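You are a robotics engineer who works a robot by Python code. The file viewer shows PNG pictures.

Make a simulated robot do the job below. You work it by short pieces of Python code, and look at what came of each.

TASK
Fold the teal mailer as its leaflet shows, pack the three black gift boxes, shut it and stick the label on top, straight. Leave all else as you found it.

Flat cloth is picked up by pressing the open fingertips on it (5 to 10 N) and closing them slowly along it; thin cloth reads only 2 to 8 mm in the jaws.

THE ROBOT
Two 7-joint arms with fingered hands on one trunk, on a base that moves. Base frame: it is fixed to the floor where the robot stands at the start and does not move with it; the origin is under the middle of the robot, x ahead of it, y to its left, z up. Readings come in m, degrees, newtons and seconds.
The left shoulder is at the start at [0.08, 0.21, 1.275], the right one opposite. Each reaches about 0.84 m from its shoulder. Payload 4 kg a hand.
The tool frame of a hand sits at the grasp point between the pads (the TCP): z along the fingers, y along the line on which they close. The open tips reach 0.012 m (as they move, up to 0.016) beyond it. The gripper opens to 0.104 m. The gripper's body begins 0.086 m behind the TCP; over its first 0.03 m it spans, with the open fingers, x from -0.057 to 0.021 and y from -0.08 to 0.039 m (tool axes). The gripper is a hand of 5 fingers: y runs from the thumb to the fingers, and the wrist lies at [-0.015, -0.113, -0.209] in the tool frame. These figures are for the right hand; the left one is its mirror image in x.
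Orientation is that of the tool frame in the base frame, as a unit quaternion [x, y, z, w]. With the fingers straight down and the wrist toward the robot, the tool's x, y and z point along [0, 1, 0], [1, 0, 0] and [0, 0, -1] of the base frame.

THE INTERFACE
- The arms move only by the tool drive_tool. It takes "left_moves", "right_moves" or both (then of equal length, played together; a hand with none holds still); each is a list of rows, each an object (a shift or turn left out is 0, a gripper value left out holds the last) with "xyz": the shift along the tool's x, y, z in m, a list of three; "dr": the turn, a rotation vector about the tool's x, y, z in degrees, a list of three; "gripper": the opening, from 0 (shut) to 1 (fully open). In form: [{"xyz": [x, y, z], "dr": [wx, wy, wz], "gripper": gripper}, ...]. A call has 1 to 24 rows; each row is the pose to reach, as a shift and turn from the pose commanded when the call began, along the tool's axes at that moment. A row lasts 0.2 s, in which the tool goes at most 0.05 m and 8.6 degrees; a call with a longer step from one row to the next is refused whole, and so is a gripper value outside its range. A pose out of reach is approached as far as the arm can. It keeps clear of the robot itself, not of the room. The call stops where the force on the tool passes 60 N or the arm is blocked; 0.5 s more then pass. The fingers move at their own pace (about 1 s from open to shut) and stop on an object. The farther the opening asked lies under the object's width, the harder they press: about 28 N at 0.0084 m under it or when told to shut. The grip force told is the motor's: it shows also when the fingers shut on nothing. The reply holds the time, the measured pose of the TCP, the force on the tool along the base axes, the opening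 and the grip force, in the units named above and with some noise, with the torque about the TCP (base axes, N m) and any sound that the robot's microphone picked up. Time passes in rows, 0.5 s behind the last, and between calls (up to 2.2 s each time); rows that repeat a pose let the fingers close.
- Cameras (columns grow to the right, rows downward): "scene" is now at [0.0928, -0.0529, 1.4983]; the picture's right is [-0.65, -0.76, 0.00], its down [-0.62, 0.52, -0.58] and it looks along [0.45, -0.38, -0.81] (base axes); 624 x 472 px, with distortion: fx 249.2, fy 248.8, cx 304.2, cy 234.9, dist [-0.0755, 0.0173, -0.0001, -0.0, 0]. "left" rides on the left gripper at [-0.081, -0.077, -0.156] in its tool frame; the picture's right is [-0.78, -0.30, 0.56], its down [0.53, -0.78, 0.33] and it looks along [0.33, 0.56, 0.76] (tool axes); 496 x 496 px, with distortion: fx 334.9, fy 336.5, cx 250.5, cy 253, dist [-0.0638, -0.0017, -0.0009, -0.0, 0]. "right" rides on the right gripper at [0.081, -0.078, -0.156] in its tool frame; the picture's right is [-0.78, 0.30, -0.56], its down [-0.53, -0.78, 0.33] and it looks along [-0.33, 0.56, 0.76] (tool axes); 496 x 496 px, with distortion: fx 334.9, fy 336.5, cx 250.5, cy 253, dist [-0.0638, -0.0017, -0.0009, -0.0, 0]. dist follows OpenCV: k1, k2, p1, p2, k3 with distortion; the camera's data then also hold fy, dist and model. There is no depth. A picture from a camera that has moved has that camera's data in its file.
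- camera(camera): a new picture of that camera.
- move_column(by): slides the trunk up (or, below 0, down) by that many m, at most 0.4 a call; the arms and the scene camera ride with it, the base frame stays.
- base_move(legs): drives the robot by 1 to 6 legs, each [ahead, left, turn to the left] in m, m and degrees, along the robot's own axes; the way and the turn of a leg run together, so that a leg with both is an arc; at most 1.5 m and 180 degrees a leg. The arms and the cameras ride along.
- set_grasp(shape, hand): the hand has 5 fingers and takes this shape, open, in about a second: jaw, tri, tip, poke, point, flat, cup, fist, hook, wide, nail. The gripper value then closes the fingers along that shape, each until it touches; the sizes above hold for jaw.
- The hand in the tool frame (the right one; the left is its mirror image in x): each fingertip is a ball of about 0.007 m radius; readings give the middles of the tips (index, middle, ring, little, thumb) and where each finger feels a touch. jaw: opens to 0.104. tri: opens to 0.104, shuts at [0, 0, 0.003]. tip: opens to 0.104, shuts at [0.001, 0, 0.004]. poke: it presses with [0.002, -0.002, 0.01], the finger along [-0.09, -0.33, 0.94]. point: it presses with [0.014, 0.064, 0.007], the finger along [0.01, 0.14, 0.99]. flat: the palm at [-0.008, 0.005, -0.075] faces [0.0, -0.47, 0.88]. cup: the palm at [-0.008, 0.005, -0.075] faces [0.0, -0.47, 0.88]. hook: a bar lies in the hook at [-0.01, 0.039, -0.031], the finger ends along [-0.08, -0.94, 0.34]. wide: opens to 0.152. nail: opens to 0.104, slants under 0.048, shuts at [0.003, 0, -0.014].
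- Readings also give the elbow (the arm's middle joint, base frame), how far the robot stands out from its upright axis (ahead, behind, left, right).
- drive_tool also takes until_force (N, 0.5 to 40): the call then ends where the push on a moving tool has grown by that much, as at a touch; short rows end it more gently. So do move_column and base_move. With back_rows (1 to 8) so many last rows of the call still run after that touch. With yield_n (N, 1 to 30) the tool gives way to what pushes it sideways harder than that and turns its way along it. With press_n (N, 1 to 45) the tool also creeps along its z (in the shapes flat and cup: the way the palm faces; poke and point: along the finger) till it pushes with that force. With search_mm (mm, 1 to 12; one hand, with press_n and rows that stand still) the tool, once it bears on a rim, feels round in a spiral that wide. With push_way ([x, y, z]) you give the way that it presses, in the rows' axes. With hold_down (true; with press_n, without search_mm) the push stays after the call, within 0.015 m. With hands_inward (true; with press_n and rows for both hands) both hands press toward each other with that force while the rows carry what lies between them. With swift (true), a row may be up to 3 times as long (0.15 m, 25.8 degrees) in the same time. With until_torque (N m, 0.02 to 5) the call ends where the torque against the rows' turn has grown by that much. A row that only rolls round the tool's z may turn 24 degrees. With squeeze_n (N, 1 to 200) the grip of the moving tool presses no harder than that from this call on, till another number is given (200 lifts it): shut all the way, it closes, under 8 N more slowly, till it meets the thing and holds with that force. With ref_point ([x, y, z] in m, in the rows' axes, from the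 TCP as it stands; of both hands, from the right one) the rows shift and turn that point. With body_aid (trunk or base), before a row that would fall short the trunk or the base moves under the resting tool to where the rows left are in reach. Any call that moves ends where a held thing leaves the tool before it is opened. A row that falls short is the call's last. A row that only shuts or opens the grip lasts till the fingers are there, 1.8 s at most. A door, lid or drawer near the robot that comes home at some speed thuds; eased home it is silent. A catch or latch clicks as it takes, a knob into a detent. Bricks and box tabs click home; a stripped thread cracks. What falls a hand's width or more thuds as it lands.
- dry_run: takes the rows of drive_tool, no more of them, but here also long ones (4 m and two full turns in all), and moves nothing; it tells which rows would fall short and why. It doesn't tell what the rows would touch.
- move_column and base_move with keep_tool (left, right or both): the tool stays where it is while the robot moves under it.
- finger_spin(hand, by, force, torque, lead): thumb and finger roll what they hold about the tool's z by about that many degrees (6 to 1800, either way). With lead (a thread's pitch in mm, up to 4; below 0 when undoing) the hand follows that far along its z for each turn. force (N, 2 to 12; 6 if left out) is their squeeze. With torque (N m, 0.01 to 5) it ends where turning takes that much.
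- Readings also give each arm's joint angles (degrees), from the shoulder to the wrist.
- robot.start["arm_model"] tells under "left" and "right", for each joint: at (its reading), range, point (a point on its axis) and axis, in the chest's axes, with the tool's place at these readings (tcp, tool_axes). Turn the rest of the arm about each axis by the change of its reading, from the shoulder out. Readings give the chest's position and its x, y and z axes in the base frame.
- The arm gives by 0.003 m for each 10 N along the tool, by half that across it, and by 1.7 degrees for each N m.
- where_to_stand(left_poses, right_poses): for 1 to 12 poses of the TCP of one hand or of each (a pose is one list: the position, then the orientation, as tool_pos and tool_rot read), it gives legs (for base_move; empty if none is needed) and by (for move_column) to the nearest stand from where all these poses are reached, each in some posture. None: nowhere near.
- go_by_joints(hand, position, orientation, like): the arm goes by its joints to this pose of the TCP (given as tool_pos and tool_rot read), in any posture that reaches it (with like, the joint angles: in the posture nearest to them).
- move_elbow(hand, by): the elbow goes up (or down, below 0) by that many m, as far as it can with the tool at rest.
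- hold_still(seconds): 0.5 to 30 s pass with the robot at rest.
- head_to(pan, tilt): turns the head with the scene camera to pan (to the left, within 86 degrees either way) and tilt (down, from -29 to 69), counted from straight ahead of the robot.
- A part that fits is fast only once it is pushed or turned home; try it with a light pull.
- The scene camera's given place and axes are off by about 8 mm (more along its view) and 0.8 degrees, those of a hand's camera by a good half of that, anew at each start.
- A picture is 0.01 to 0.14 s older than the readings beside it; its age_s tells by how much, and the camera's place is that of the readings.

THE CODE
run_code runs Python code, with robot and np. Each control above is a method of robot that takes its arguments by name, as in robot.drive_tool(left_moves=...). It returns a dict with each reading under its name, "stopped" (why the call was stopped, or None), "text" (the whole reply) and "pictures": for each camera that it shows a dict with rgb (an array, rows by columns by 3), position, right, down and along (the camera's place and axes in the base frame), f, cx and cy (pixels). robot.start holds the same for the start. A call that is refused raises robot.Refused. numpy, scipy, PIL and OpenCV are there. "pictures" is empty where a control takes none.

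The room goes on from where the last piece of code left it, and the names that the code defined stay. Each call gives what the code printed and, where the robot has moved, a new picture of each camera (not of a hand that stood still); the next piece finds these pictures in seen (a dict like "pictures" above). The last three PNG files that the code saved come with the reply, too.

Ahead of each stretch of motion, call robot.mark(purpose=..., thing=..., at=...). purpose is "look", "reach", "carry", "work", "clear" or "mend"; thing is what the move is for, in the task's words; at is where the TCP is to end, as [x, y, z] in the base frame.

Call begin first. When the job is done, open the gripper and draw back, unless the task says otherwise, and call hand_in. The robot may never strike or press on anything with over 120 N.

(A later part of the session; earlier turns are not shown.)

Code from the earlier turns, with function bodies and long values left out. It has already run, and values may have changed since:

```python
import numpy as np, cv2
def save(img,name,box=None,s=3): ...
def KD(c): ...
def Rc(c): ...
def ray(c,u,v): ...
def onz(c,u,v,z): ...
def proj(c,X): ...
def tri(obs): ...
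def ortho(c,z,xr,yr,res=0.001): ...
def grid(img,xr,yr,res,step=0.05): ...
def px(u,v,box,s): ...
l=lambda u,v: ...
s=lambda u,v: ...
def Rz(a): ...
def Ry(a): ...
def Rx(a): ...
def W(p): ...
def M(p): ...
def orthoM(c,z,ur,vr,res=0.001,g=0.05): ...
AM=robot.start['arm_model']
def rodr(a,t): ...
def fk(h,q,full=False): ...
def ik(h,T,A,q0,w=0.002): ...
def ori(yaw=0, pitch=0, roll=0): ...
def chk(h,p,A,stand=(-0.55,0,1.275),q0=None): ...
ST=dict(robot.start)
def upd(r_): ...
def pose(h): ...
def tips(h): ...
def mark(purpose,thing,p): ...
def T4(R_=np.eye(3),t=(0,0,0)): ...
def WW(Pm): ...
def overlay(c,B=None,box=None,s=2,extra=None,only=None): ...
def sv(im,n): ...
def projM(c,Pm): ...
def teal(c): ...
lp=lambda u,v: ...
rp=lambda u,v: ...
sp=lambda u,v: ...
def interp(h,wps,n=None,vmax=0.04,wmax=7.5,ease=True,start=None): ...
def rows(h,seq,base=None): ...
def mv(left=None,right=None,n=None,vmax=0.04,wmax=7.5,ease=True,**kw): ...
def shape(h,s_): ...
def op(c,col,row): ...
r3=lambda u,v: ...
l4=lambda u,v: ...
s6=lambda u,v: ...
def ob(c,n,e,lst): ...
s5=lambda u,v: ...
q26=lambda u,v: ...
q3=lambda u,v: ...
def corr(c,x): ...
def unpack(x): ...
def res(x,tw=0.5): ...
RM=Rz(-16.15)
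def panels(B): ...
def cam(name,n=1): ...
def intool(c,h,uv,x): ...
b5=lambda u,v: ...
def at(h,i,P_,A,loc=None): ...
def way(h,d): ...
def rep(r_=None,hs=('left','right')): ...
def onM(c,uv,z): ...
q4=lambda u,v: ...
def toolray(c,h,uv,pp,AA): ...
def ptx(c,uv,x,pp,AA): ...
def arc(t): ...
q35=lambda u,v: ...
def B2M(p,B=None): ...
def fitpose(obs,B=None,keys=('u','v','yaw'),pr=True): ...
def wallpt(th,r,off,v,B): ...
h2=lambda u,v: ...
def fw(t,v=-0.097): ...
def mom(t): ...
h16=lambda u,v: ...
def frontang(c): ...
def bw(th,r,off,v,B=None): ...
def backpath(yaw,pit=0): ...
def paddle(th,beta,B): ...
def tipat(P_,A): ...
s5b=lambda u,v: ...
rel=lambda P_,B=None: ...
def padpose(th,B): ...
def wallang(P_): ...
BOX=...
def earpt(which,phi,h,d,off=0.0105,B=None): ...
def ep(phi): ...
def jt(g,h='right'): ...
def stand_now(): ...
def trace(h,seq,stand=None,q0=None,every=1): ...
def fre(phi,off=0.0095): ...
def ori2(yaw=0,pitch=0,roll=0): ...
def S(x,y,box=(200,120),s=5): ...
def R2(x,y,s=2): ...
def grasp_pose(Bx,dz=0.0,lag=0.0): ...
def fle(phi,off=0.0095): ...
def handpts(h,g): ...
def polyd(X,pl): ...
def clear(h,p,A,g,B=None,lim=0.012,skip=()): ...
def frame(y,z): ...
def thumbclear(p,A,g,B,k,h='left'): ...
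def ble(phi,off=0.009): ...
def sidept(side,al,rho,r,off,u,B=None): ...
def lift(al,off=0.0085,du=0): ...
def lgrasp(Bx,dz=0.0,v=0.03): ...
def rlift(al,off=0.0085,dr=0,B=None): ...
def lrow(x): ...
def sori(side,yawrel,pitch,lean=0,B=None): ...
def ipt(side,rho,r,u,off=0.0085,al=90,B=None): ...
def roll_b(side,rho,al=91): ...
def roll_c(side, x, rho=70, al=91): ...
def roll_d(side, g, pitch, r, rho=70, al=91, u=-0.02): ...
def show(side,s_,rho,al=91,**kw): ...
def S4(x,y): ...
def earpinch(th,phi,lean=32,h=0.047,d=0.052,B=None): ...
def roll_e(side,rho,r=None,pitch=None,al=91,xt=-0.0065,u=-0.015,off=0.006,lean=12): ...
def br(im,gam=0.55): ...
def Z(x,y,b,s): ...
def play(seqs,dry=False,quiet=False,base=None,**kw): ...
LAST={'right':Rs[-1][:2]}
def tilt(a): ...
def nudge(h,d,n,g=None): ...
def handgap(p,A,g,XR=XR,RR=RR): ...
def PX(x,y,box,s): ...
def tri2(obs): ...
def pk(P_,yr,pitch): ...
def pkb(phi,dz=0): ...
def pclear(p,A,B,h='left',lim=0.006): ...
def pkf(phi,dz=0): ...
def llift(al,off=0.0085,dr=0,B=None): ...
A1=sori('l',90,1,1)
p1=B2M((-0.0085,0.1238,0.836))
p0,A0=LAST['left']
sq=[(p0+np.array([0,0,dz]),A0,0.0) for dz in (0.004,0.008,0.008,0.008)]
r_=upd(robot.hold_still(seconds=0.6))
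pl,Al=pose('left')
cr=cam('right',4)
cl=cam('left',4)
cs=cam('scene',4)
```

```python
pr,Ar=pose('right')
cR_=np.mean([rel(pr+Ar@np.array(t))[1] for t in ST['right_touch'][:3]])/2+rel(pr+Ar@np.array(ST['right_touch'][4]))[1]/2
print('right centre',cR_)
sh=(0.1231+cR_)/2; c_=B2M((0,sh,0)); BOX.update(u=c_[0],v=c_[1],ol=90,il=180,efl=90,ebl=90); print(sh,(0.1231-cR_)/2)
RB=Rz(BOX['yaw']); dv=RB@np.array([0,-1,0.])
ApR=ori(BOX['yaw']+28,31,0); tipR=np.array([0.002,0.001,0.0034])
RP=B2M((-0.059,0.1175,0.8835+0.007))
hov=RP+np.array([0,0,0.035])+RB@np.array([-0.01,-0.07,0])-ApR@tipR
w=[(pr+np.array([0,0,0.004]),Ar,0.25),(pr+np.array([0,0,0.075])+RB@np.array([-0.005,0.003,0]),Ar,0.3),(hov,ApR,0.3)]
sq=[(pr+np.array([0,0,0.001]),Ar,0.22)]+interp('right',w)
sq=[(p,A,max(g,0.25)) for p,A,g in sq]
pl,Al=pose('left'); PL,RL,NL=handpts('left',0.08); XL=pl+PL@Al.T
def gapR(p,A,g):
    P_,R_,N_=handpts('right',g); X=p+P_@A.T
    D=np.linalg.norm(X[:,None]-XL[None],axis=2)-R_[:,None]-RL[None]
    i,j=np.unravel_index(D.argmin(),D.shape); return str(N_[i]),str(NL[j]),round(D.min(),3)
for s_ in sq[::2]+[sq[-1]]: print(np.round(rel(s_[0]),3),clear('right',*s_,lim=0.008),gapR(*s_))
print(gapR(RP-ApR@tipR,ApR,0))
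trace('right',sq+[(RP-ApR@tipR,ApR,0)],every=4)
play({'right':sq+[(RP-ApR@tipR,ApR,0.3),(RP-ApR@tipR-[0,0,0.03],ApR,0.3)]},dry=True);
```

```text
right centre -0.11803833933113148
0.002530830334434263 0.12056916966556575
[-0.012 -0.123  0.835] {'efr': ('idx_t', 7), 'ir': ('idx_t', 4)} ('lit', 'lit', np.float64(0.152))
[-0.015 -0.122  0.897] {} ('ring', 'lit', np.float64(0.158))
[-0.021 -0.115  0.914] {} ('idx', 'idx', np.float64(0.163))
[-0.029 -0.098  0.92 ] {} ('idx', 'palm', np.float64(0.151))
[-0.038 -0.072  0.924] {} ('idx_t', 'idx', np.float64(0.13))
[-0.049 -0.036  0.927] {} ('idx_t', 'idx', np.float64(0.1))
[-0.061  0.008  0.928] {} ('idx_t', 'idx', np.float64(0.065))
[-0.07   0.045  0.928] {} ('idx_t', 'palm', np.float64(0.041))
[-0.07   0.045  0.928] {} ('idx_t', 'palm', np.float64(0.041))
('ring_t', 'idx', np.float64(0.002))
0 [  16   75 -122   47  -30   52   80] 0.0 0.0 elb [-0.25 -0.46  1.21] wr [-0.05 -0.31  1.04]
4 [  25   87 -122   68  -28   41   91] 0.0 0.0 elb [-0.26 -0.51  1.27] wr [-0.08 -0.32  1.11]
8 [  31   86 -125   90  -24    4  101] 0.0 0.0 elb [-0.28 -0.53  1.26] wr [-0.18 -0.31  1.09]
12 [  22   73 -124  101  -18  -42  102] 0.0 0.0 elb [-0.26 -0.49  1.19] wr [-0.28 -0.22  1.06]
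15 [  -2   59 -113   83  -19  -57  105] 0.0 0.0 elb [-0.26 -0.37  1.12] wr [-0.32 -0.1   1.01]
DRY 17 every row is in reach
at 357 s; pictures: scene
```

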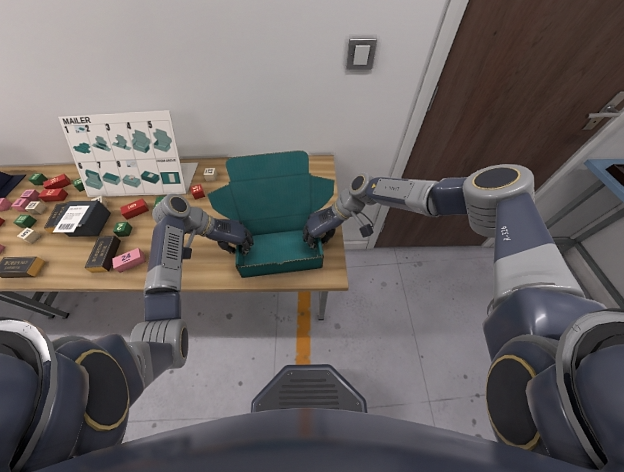

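```python
mark('clear','right wall of the mailer',pr+np.array([0,0,0.001]))
r_=play({'right':[(pr+np.array([0,0,0.001]),Ar,0.0),(pr+np.array([0,0,0.001]),Ar,0.25)]},base={'right':LAST['right']},quiet=True)
print(r_['stopped'])
mark('reach','top of the left inner wall',hov)
r_=play({'right':sq[1:]},base={'right':LAST['right']} if not r_['stopped'] else None)
if not r_['stopped']: shape('right','poke')
rep(None,('left',))
pl,Al=pose('left')
print([np.round(rel(pl+Al@np.array(t)),4) for t in ST['left_touch'] if t is not None])
cl=cam('left',4); sv(br(overlay(cl,BOX,(130,0,420,340),3,only=('floor','front','ol','il','ir')),0.7),'a')
cs=cam('scene',4); sv(overlay(cs,BOX,(170,170,350,310),6,only=('floor','front','ol','orr')),'c')
```

```text
None
t 362.7 stopped: None
  right p [-0.1653 -0.0382  0.9314] z [ 0.42  0.3  -0.86] y [0.69 0.5  0.52] F [-0.1 -1.3 -0.4] op 0.0317 gf 0.0 q [  13   66 -121  100  -19  -60  104]
right poke None [[0.0005, 0.0063, 0.0042], [-0.0088, -0.0043, -0.0425], [-0.0248, -0.007, -0.0497], [-0.0388, -0.0096, -0.0568], [0.0099, 0.0, -0.0388]]
  left p [-0.1141  0.0481  0.8422] z [ 0.02 -0.02 -1.  ] y [ 0.14 -0.99  0.02] F [-1.1 -0.5  2.7] op 0.0094 gf 19.6 q [ 30  29 -22  69  49 -94 -88]
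[array([-0.0129,  0.1137,  0.8391]), array([0.0021, 0.1149, 0.8401]), array([0.0196, 0.1152, 0.8455]), array([-0.0077,  0.125 ,  0.8402])]
at 364 s; pictures: scene, right, a.png, c.png
```

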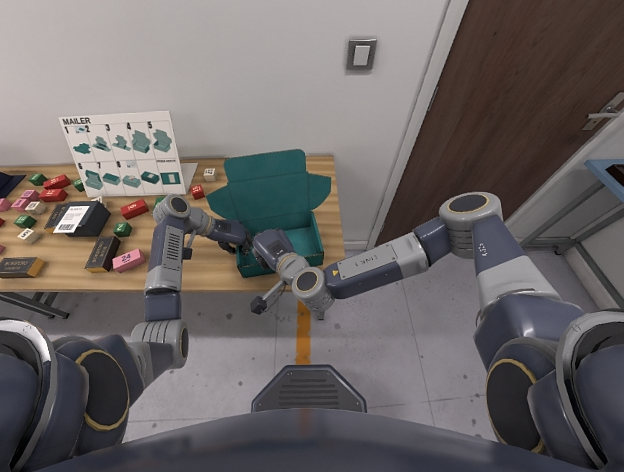

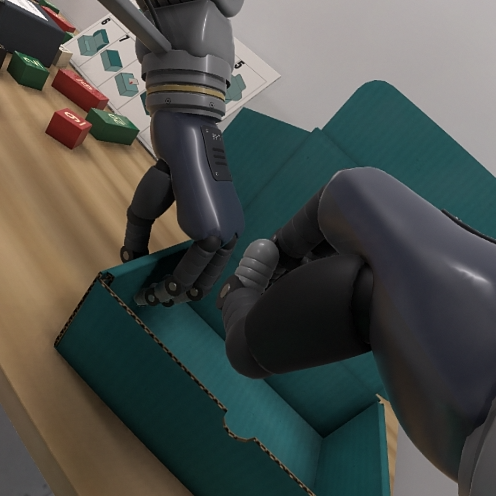

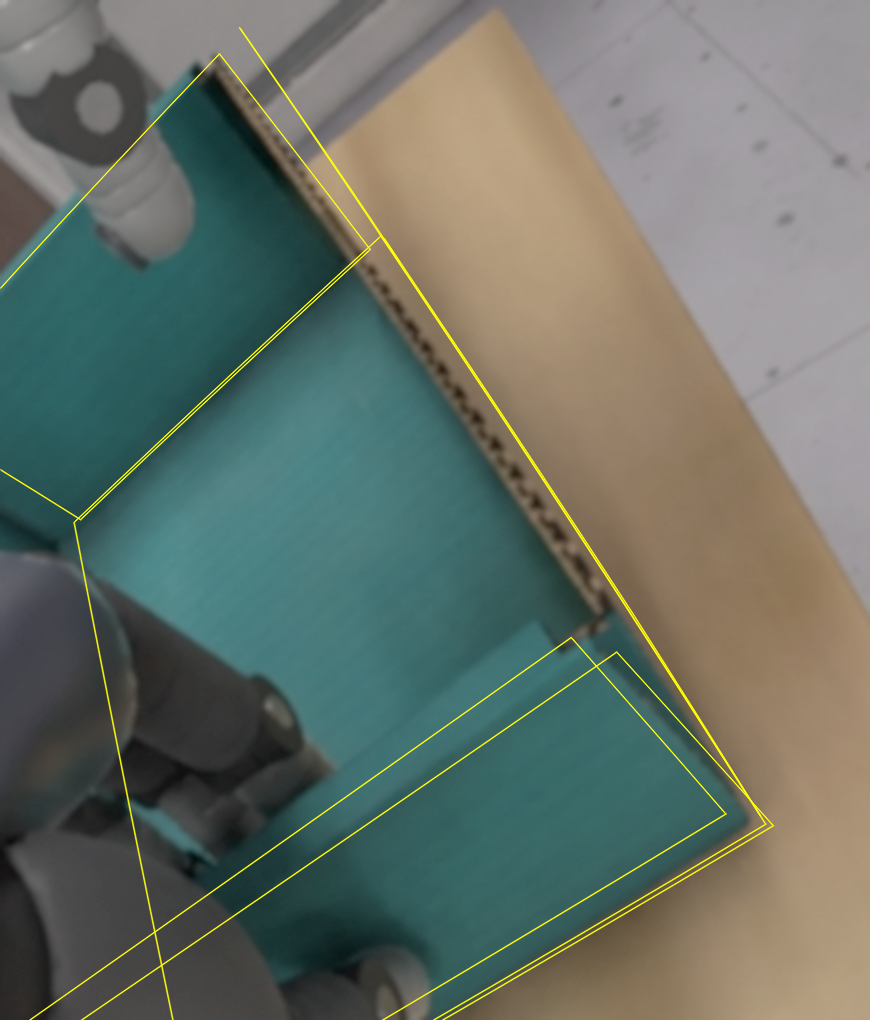

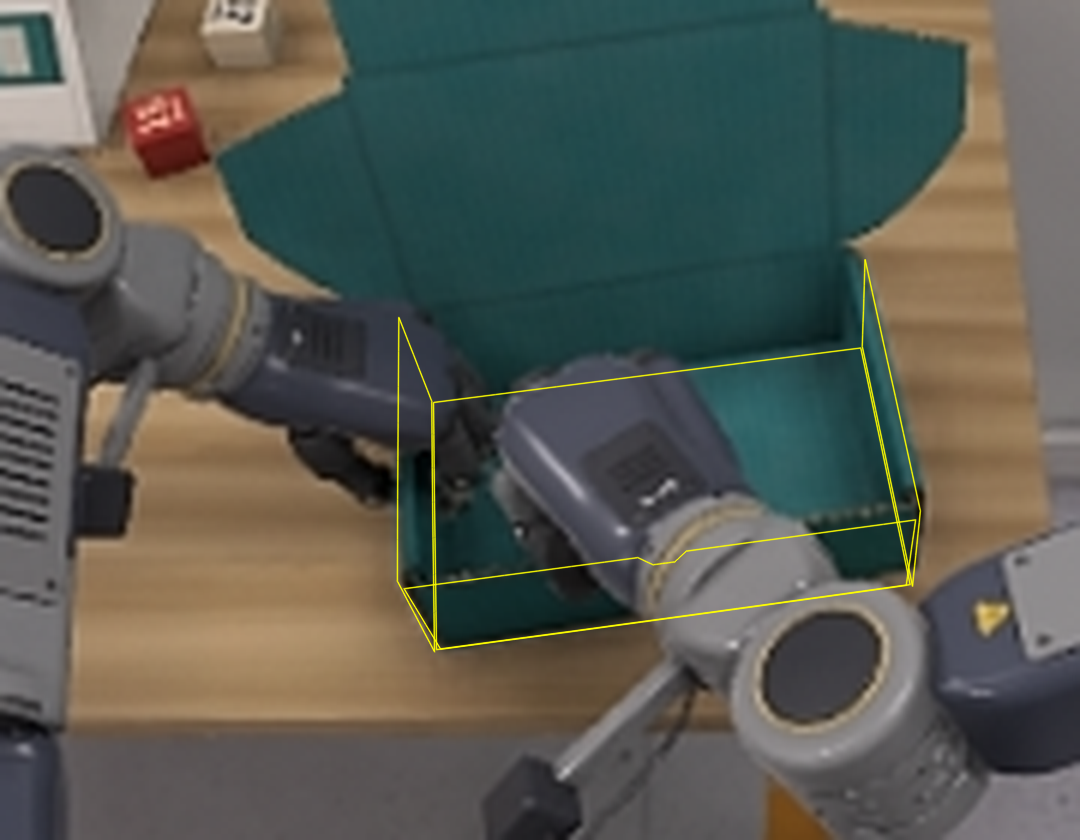

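```python
cr=cam('right',4)
sv(br(overlay(cr,None,(40,220,200,370),6),0.7),'a')
obs=[(cl,PX(*xy,(130,0),3),n,i) for xy,n,i in (((605,610),'front',2),((210,70),'front',7),((748,820),'ol',0),((55,547),'ir',2))]
obs+=[(cs,PX(*xy,(170,170),6),n,i) for xy,n,i in (((440,647),'front',1),((910,572),'front',0),((917,503),'front',7),((412,582),'front',2),((850,250),'back',3))]
obs+=[(cr,np.array(xy,float),n,i) for xy,n,i in (((100,277),'front',2),((57,346),'front',1),((378,397),'back',3))]
Bn=fitpose(obs,keys=('u','v','yaw','front','back'))
print([np.round(rel(pl+Al@np.array(t),Bn),4) for t in ST['left_touch'] if t is not None])
sv(br(overlay(cr,Bn,(40,220,200,370),6,only=('front','ol','il')),0.7),'b')
```

```text
{'u': np.float64(-0.0817), 'v': np.float64(-0.0692), 'yaw': np.float64(10.7866), 'front': np.float64(85.7892), 'back': np.float64(92.2694)} res [ 1.7  0.2 -2.2 -3.4  1.9  0.   1.1  0.3  0.9 -0.6 -0.7 -1.8 -0.2 -1.4
 -0.3  0.2 -0.3 -0.4  4.  -0.4  5.2 -0.3  1.2  0.2]
[array([-0.0157,  0.1137,  0.8391]), array([-0.0007,  0.1143,  0.8401]), array([0.0168, 0.1138, 0.8455]), array([-0.01  ,  0.1248,  0.8402])]
at 364 s; pictures: a.png, b.png
```

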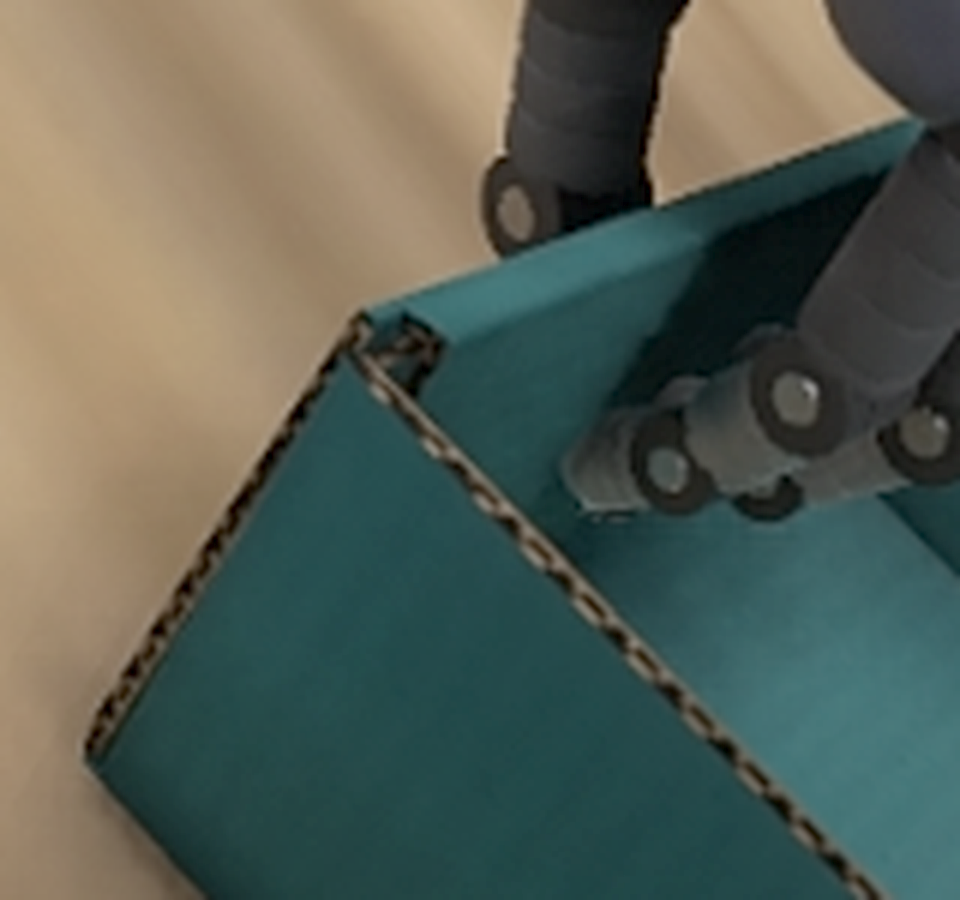

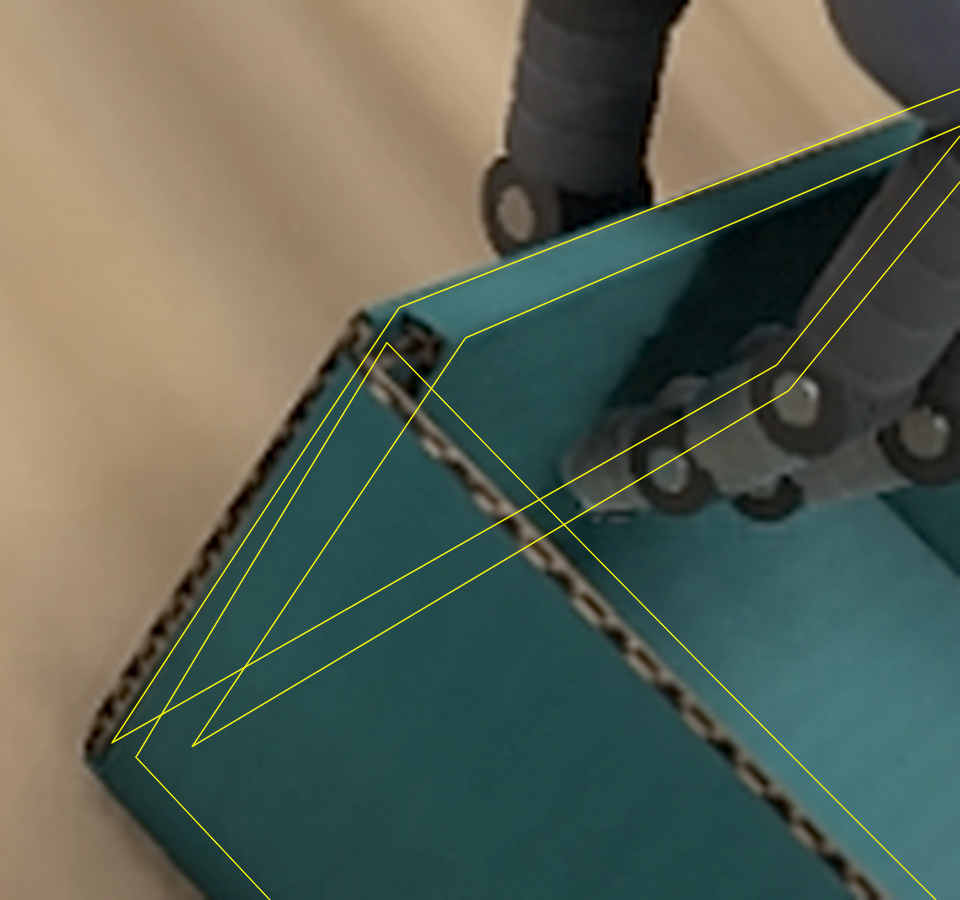

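```python
Bn['back']=86; BOX.update(Bn); RB=Rz(BOX['yaw']); dv=RB@np.array([0,-1,0.])
for xy in ((442,345),(690,245)): print(np.round(rel(onM(cr,PX(*xy,(40,220),6),0.8835)),4))
print(np.round(rel(onM(cl,PX(540,622,(130,0),3),0.8835)),4))
x,e=tri2([(cr,PX(442,345,(40,220),6)),(cl,PX(540,622,(130,0),3))]); print(np.round(rel(x),4),e)
ApR=ori(BOX['yaw']+26,31,0); tipR=np.array([0.002,0.002,0.004])
RP=B2M((-0.061,0.1168,0.8835+0.007))
tgt=RP+np.array([0,0,0.004])-ApR@tipR
sq=[(p,A,None) for p,A,g in interp('right',[(tgt+np.array([0,0,0.012])+RB@np.array([-0.002,-0.012,0]),ApR),(tgt,ApR)],vmax=0.025)]
mark('reach','top of the left inner wall',tgt)
r_=play({'right':sq})
print(np.round(rel(tips('right'))[0],4))
cl=cam('left',3); sv(br(overlay(cl,None,(220,100,400,300),5),0.7),'a')
cr=cam('right',3); sv(br(overlay(cr,None,(130,220,290,400),5),0.7),'b')
```

```text
[-0.0797  0.1155  0.8835]
[-0.0353  0.1148  0.8835]
[-0.0738  0.1161  0.8835]
[-0.0748  0.116   0.8813] [0.0018, 0.0018]
t 365.8 stopped: None
  right p [-0.1667  0.032   0.8973] z [ 0.41  0.31 -0.86] y [0.68 0.52 0.52] F [-0.1  0.2  0.2] op 0.0002 gf 0.0 q [  -2   61 -115   85  -18  -58  105]
[-0.0635  0.1187  0.8948]
at 366 s; pictures: scene, right, a.png, b.png
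```

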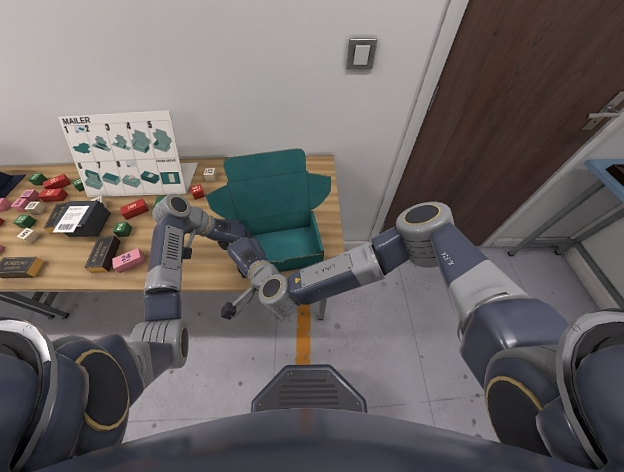

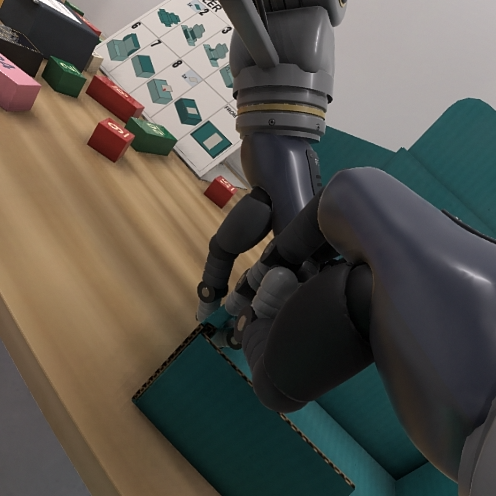

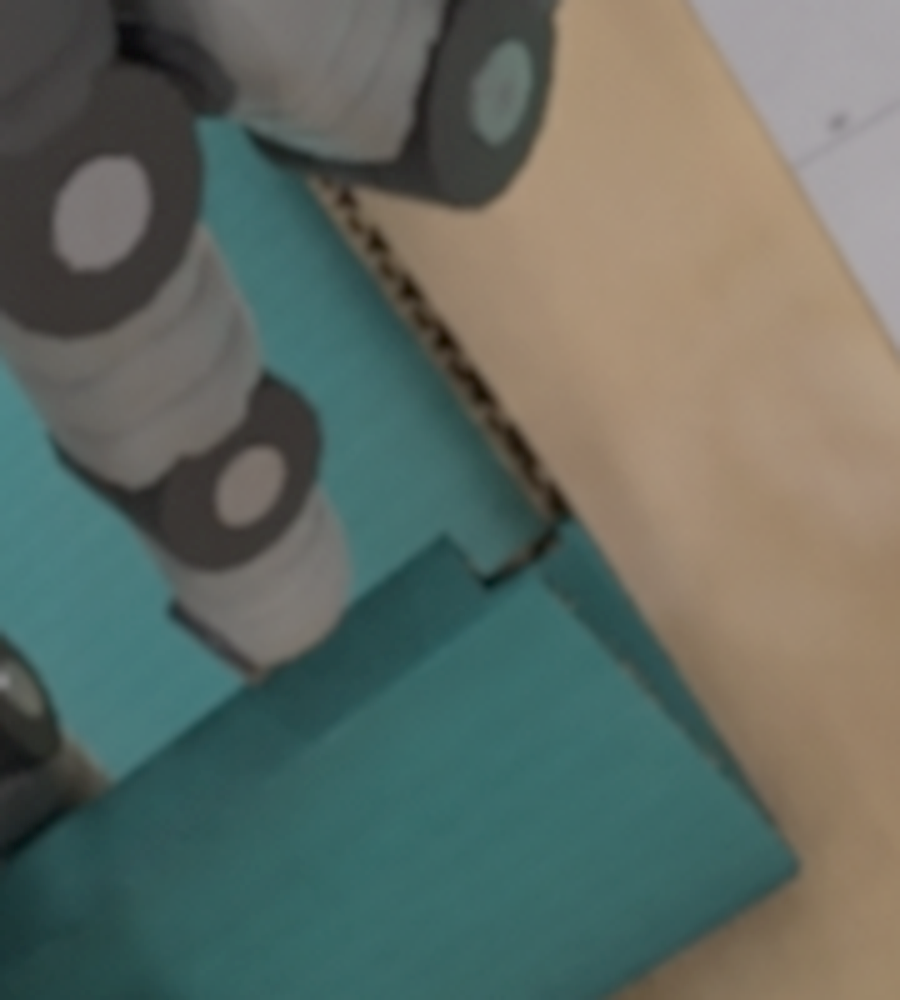

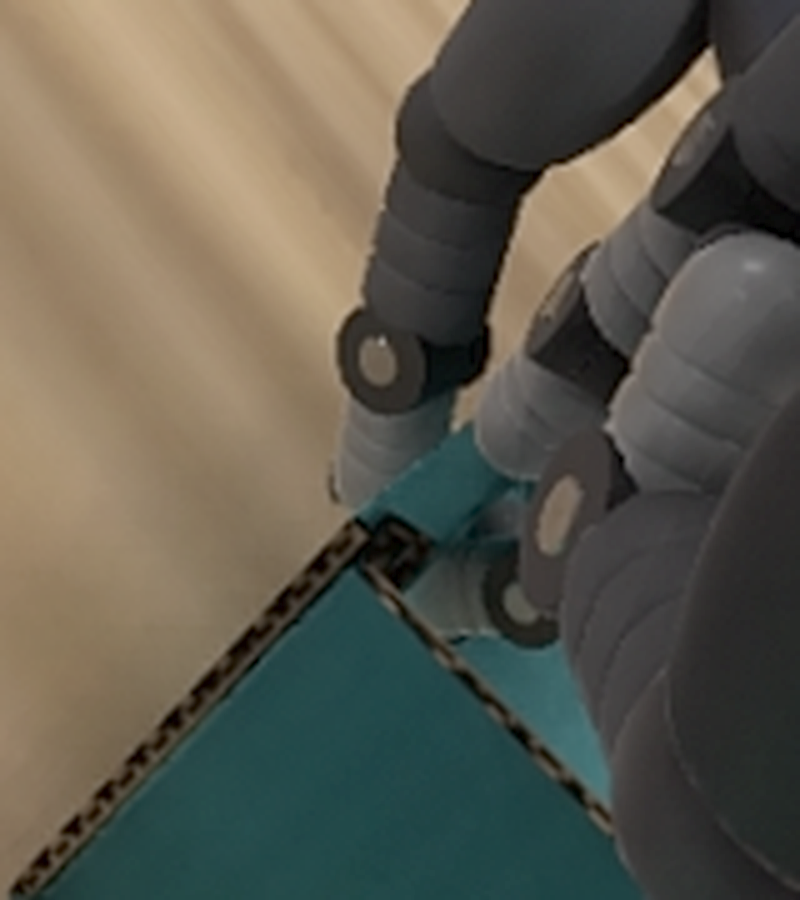

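```python
pr0=LAST['right']; pl0=LAST['left']
sr=[(pr0[0]+RB@np.array([0.002,-0.0018,0])*min(1,k/1.5)+np.array([0,0,-0.0035*k]),pr0[1],None) for k in range(1,11)]
sl=[(pl0[0],pl0[1],0.0) for k in range(10)]
mark('work','press the left inner wall down into its slots',sr[-1][0])
r_=play({'left':sl,'right':sr},base={'left':pl0,'right':pr0},squeeze_n=12,until_force=37)
print(np.round(rel(tips('right'))[0],4))
cl=cam('left',3); sv(br(overlay(cl,None,(220,100,400,300),5),0.7),'a')
```

```text
t 368.4 stopped: stopped in row 10 (right hand): the force on the tool changed by as much as was asked; the commanded pose now lies on the row's line, as far along as the tool got
  > left_touch: [[-0.0059, 0.0067, 0.0036], [0.0089, 0.0066, 0.0031], -, [0.0418, 0.0048, -0.0126], [0.0006, -0.0033, 0.0019]]
  > right_touch: [[0.0035, -0.002, 0.0079], -, -, -, -]
  > heard: click, click
  > stopped in row 10 (right hand): the force on the tool changed by as much as was asked; the commanded pose now lies on the row's line, as far along as the tool got
  left p [-0.1136  0.0479  0.842 ] z [ 0.02 -0.02 -1.  ] y [ 0.14 -0.99  0.02] F [0.3 0.3 1.9] op 0.0064 gf 12.0 q [ 29  29 -22  69  49 -94 -88]
  right p [-0.1621  0.0308  0.8886] z [ 0.43  0.34 -0.84] y [0.67 0.5  0.55] F [ 1.  -0.1  5.8] op 0.0002 gf 0.0 q [  -1   59 -116   83  -24  -57  109]
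[-0.062   0.1161  0.8855]
at 368 s; pictures: scene, right, a.png
```

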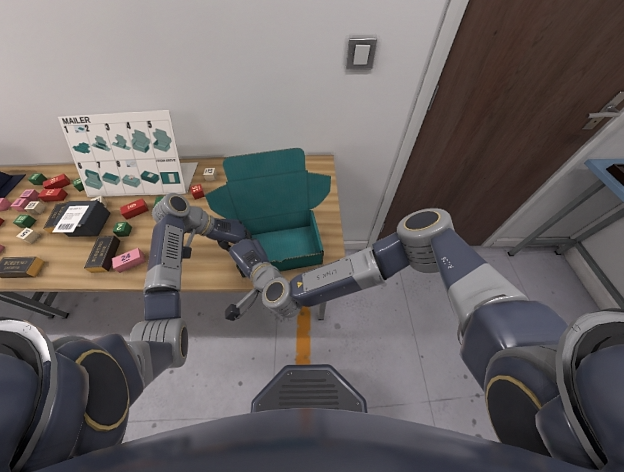

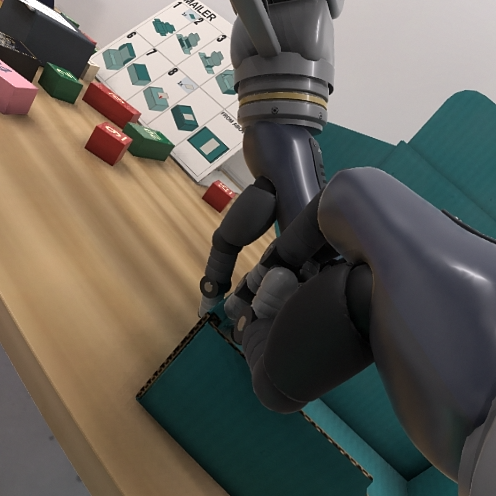

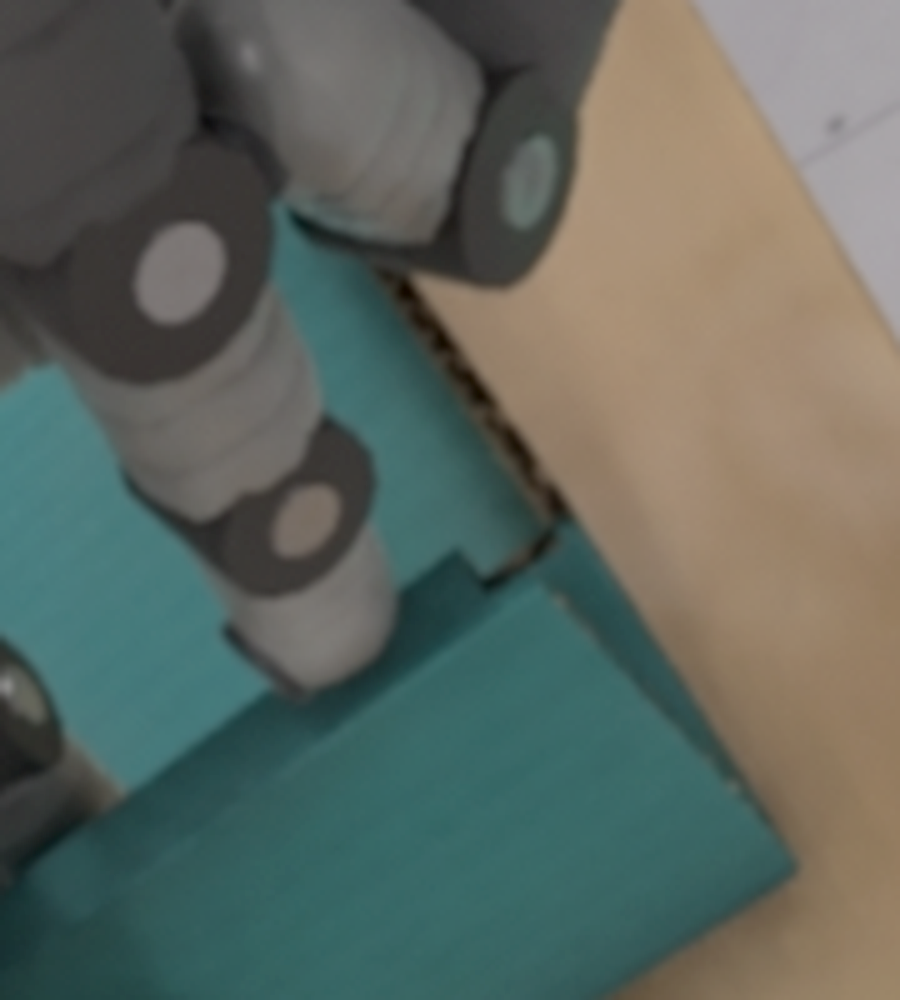

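```python
cs=cam('scene',10)
sv(br(overlay(cs,None,(0,165,215,295),5),0.75),'a')
sv(br(orthoM(cs,0.8,(-0.25,0.3),(0.1,1.0),res=0.001),0.75),'b')
print(stand_now(), ST['stands out'], ST['trunk travel left (down, up)'] if 'trunk travel left (down, up)' in ST else '')
```

```text
(np.float64(-0.601446057343807), np.float64(-0.15497488425435516), np.float64(1.2712999999999999)) [0.554, 0.27, 0.374, 0.286] [-0.646, 0.194]
at 368 s; pictures: a.png, b.png
```

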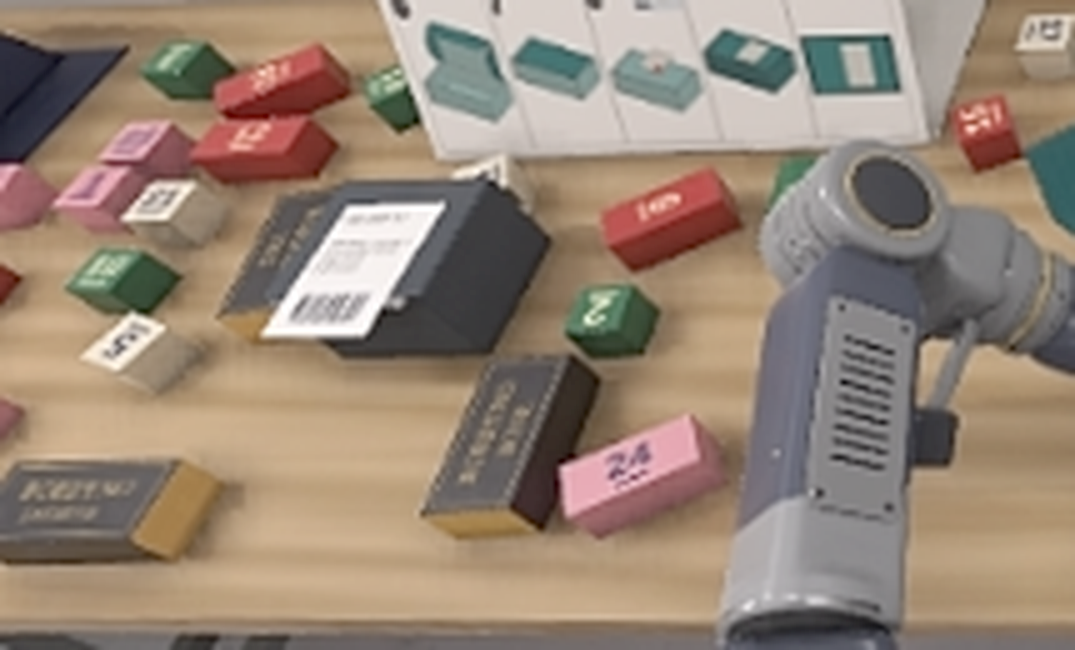

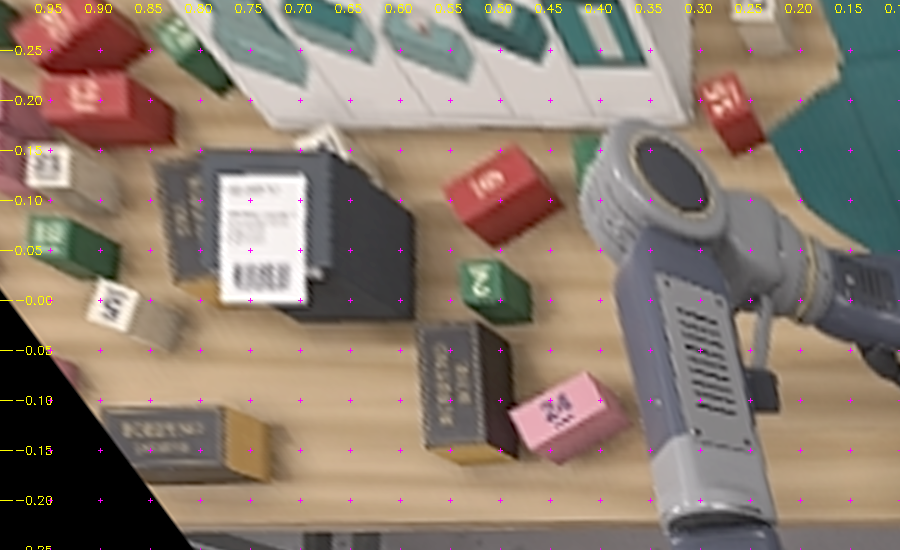

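```python
def best_ik(h,p,A,st,seeds=None):
    seeds=seeds or ([30,20,-20,80,40,-50,-50],[30,70,-110,80,20,20,20],[30,10,-20,90,-40,-30,40],[20,40,-60,80,-20,-30,0])
    rg=np.array(AM[h]['range']); out=None
    for q0 in seeds:
        q,e,er=ik(h,np.array(p)-np.array(st),A,q0)
        m=min(np.min(q-rg[:,0]),np.min(rg[:,1]-q)) if e<0.002 and er<1 else -1000*e-er
        if out is None or m>out[0]: out=(round(float(m)),np.round(q).astype(int).tolist())
    return out
keys={'G1':((-0.10,0.513,0.828),ori(-88,0,0)),'G2':((-0.155,0.79,0.828),ori(0,0,0)),'G3+':((0.05,0.765,0.828),Ry(-15)@ori(90,0,0)),'G3-':((0.05,0.765,0.828),Ry(-15)@ori(-90,0,0)),
      'Pr':((-0.09,0.04,0.83),ori(-85,0,0)),'Pl':((-0.09,0.17,0.83),ori(-85,0,0))}
for st in ((-0.54,0.25,1.27),(-0.54,0.25,1.19),(-0.54,0.32,1.19),(-0.50,0.30,1.22)):
    print(st,{k:best_ik('left',p,A,st)[0] for k,(p,A) in keys.items()})
```

```text
(-0.54, 0.25, 1.27) {'G1': 18, 'G2': 38, 'G3+': 42, 'G3-': -28, 'Pr': 43, 'Pl': 51}
(-0.54, 0.25, 1.19) {'G1': 9, 'G2': 29, 'G3+': 42, 'G3-': -18, 'Pr': 55, 'Pl': 50}
(-0.54, 0.32, 1.19) {'G1': 14, 'G2': 28, 'G3+': 35, 'G3-': -3, 'Pr': 36, 'Pl': 54}
(-0.5, 0.3, 1.22) {'G1': 12, 'G2': 28, 'G3+': 39, 'G3-': 5, 'Pr': 49, 'Pl': 49}
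at 368 s; pictures: none, as the robot has not moved
```

```python
pr,Ar=pose('right')
rest=np.array([-0.31,-0.47,0.99]); Arest=ori(12,28,0)
w=[(pr+np.array([-0.012,-0.02,0.035]),Ar),(np.array([-0.25,-0.2,0.97]),ori(25,29,0)),(rest,Arest)]
sq=[(p,A,None) for p,A,g in interp('right',w,vmax=0.046)]
r_=play({'right':sq},dry=True)
if 'every row' in r_['text']:
    mark('clear','left wall of the mailer',rest)
    r_=play({'right':sq})
    rep(None,('left',))
print(ST['robot x, y, heading'], np.degrees(np.arctan2(RM[1,0],RM[0,0])))
```

```text
DRY 15 every row is in reach
t 374.2 stopped: None
  right p [-0.3101 -0.4688  0.9894] z [ 0.45  0.09 -0.89] y [0.87 0.19 0.46] F [ 0.2 -0.3 -0.2] op 0.0002 gf 0.0 q [-15 -59  54 130  98 -40 -63]
  left p [-0.1135  0.0476  0.8415] z [ 0.02 -0.02 -1.  ] y [ 0.14 -0.99  0.02] F [-0.3 -1.3  0.2] op 0.0076 gf 8.3 q [ 29  30 -22  68  49 -94 -88]
[-0.0483, -0.3681, -16.1] -16.150000000000002
at 374 s; pictures: scene, right
```

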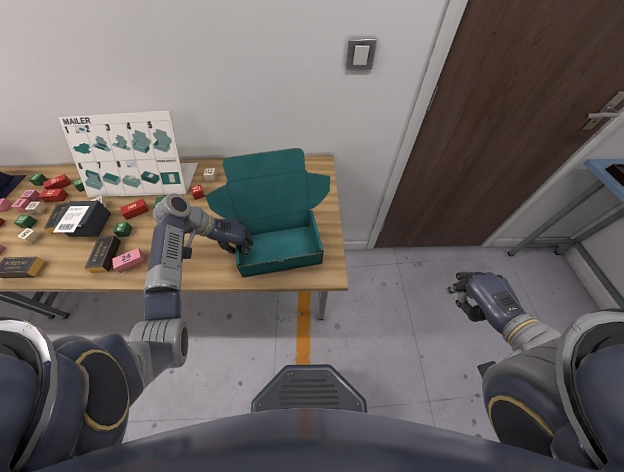

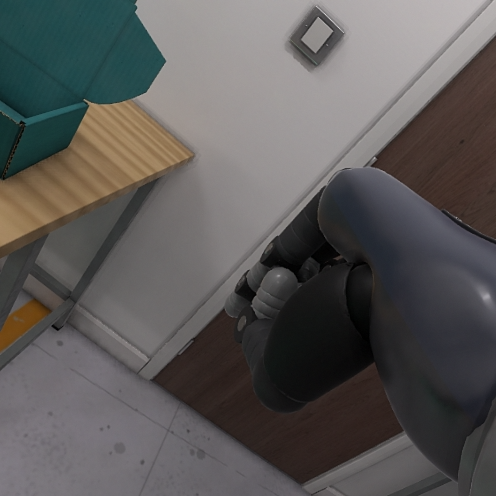

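```python
pl,Al=pose('left')
mark('carry','the mailer, closer to the gift boxes',pl)
r_=upd(robot.base_move(legs=[[0.05,0.42,0]],keep_tool='left')); rep(r_)
print(np.round(stand_now(),3),ST['robot x, y, heading'],np.round(pose('left')[0]-pl,4))
cs=cam('scene',8)
sv(br(overlay(cs,None,(60,120,480,330),2.5),0.75),'a')
sv(br(orthoM(cs,0.8,(-0.25,0.3),(-0.1,0.95),res=0.001),0.75),'b')
```

```text
t 383.2 stopped: None
  > left_touch: [[-0.006, 0.006, 0.0037], [0.0111, 0.0043, 0.003], -, -, [-0.0012, -0.0036, 0.0029]]
  left p [-0.1151  0.0519  0.8413] z [ 0.02 -0.02 -1.  ] y [ 0.14 -0.99  0.02] F [-1.3  0.5 -0.3] op 0.008 gf 7.8 q [-26  41 -32  53  42 -57 -38]
  right p [-0.2606 -0.0438  0.9895] z [ 0.45  0.09 -0.89] y [0.87 0.19 0.46] F [-0.8 -0.4  0.3] op 0.0002 gf 0.1 q [-15 -59  54 130  98 -40 -63]
[-0.554  0.269  1.272] [0.1188, 0.0259, -16.0] [-0.0015  0.0042 -0.0002]
at 383 s; pictures: scene, right, left, a.png, b.png
```

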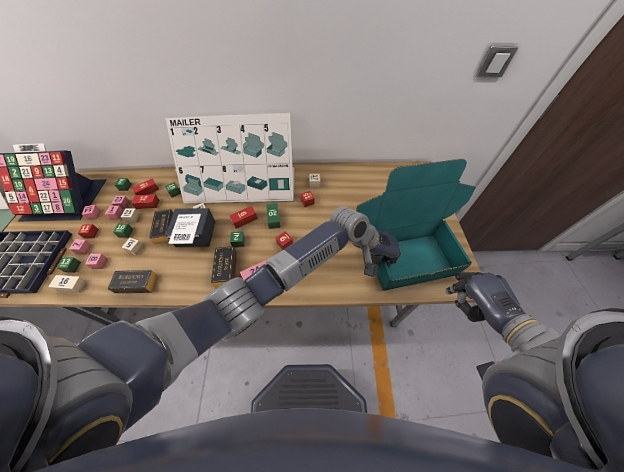

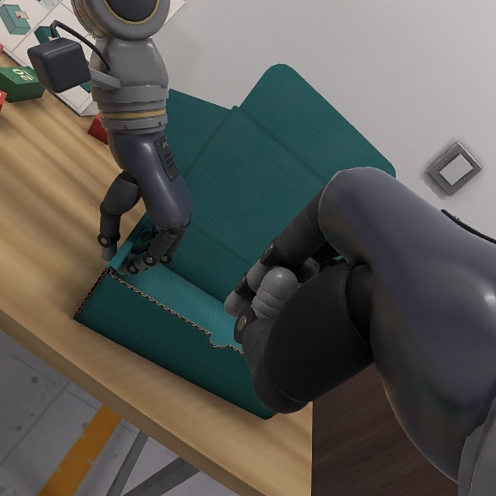

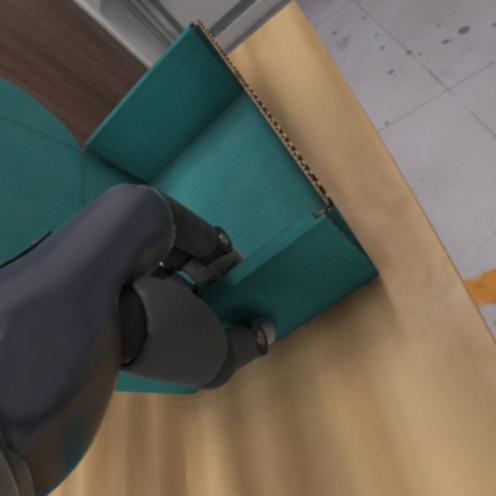

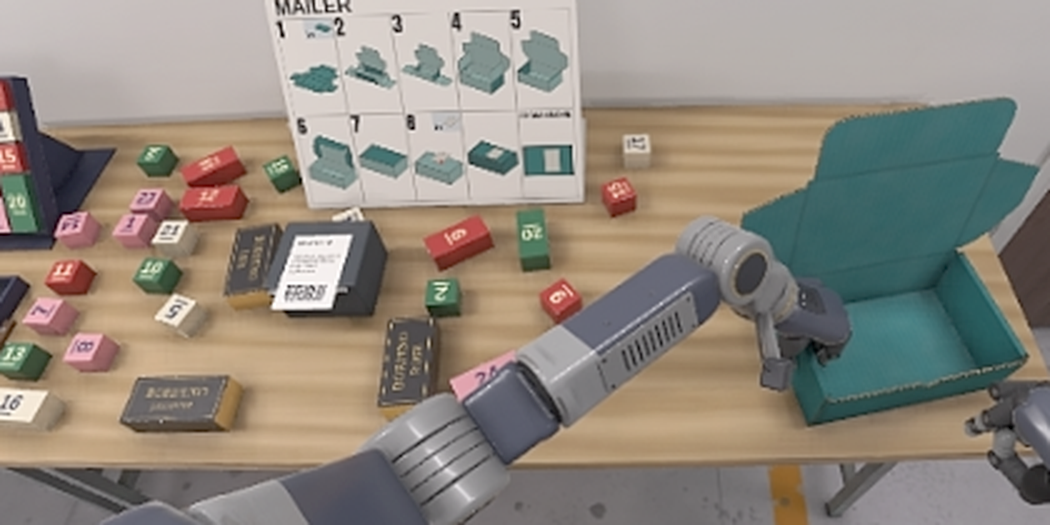

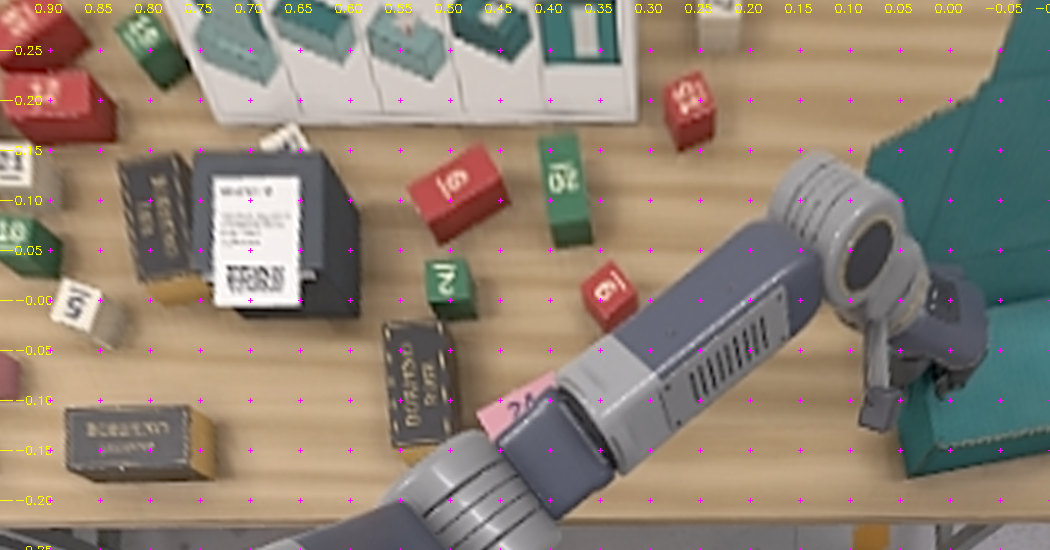

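```python
pl,Al=pose('left')
Bnow=dict(BOX,u=BOX['u']-0.0015,v=BOX['v']+0.004)
Bt=dict(BOX,u=-0.095,v=0.11,yaw=0.5)
dy=Bt['yaw']-Bnow['yaw']
pt=B2M(rel(pl,Bnow),Bt); At=Rz(dy)@Al
sq=[(pl,Al,0.0)]+[(p,A,0.0) for p,A,g in interp('left',[(pt,At)],vmax=0.028)]
mark('carry','the mailer, closer to the gift boxes',pt)
r_=play({'left':sq},squeeze_n=22)
BOX.update(Bt)
cs=cam('scene',8); cr=cam('right',3); cl=cam('left',3)
sv(overlay(cs,BOX,(280,140,460,310),6),'a')
sv(br(overlay(cr,BOX,(0,0,496,496),2,only=('front','back','lid','tuck','fl','fr','ol','orr')),0.75),'b')
```

```text
t 386.0 stopped: None
  > left_touch: [[-0.0055, 0.006, 0.0042], [0.0107, 0.0049, 0.0036], [0.0265, 0.0047, -0.0009], -, [0.0, -0.0032, 0.0035]]
  left p [-0.1054  0.2315  0.8419] z [ 0.02 -0.02 -1.  ] y [-0.04 -1.    0.02] F [-0.2 -1.   1.1] op 0.0058 gf 15.4 q [  1  28 -30  72  48 -79 -67]
at 386 s; pictures: scene, left, a.png, b.png
```

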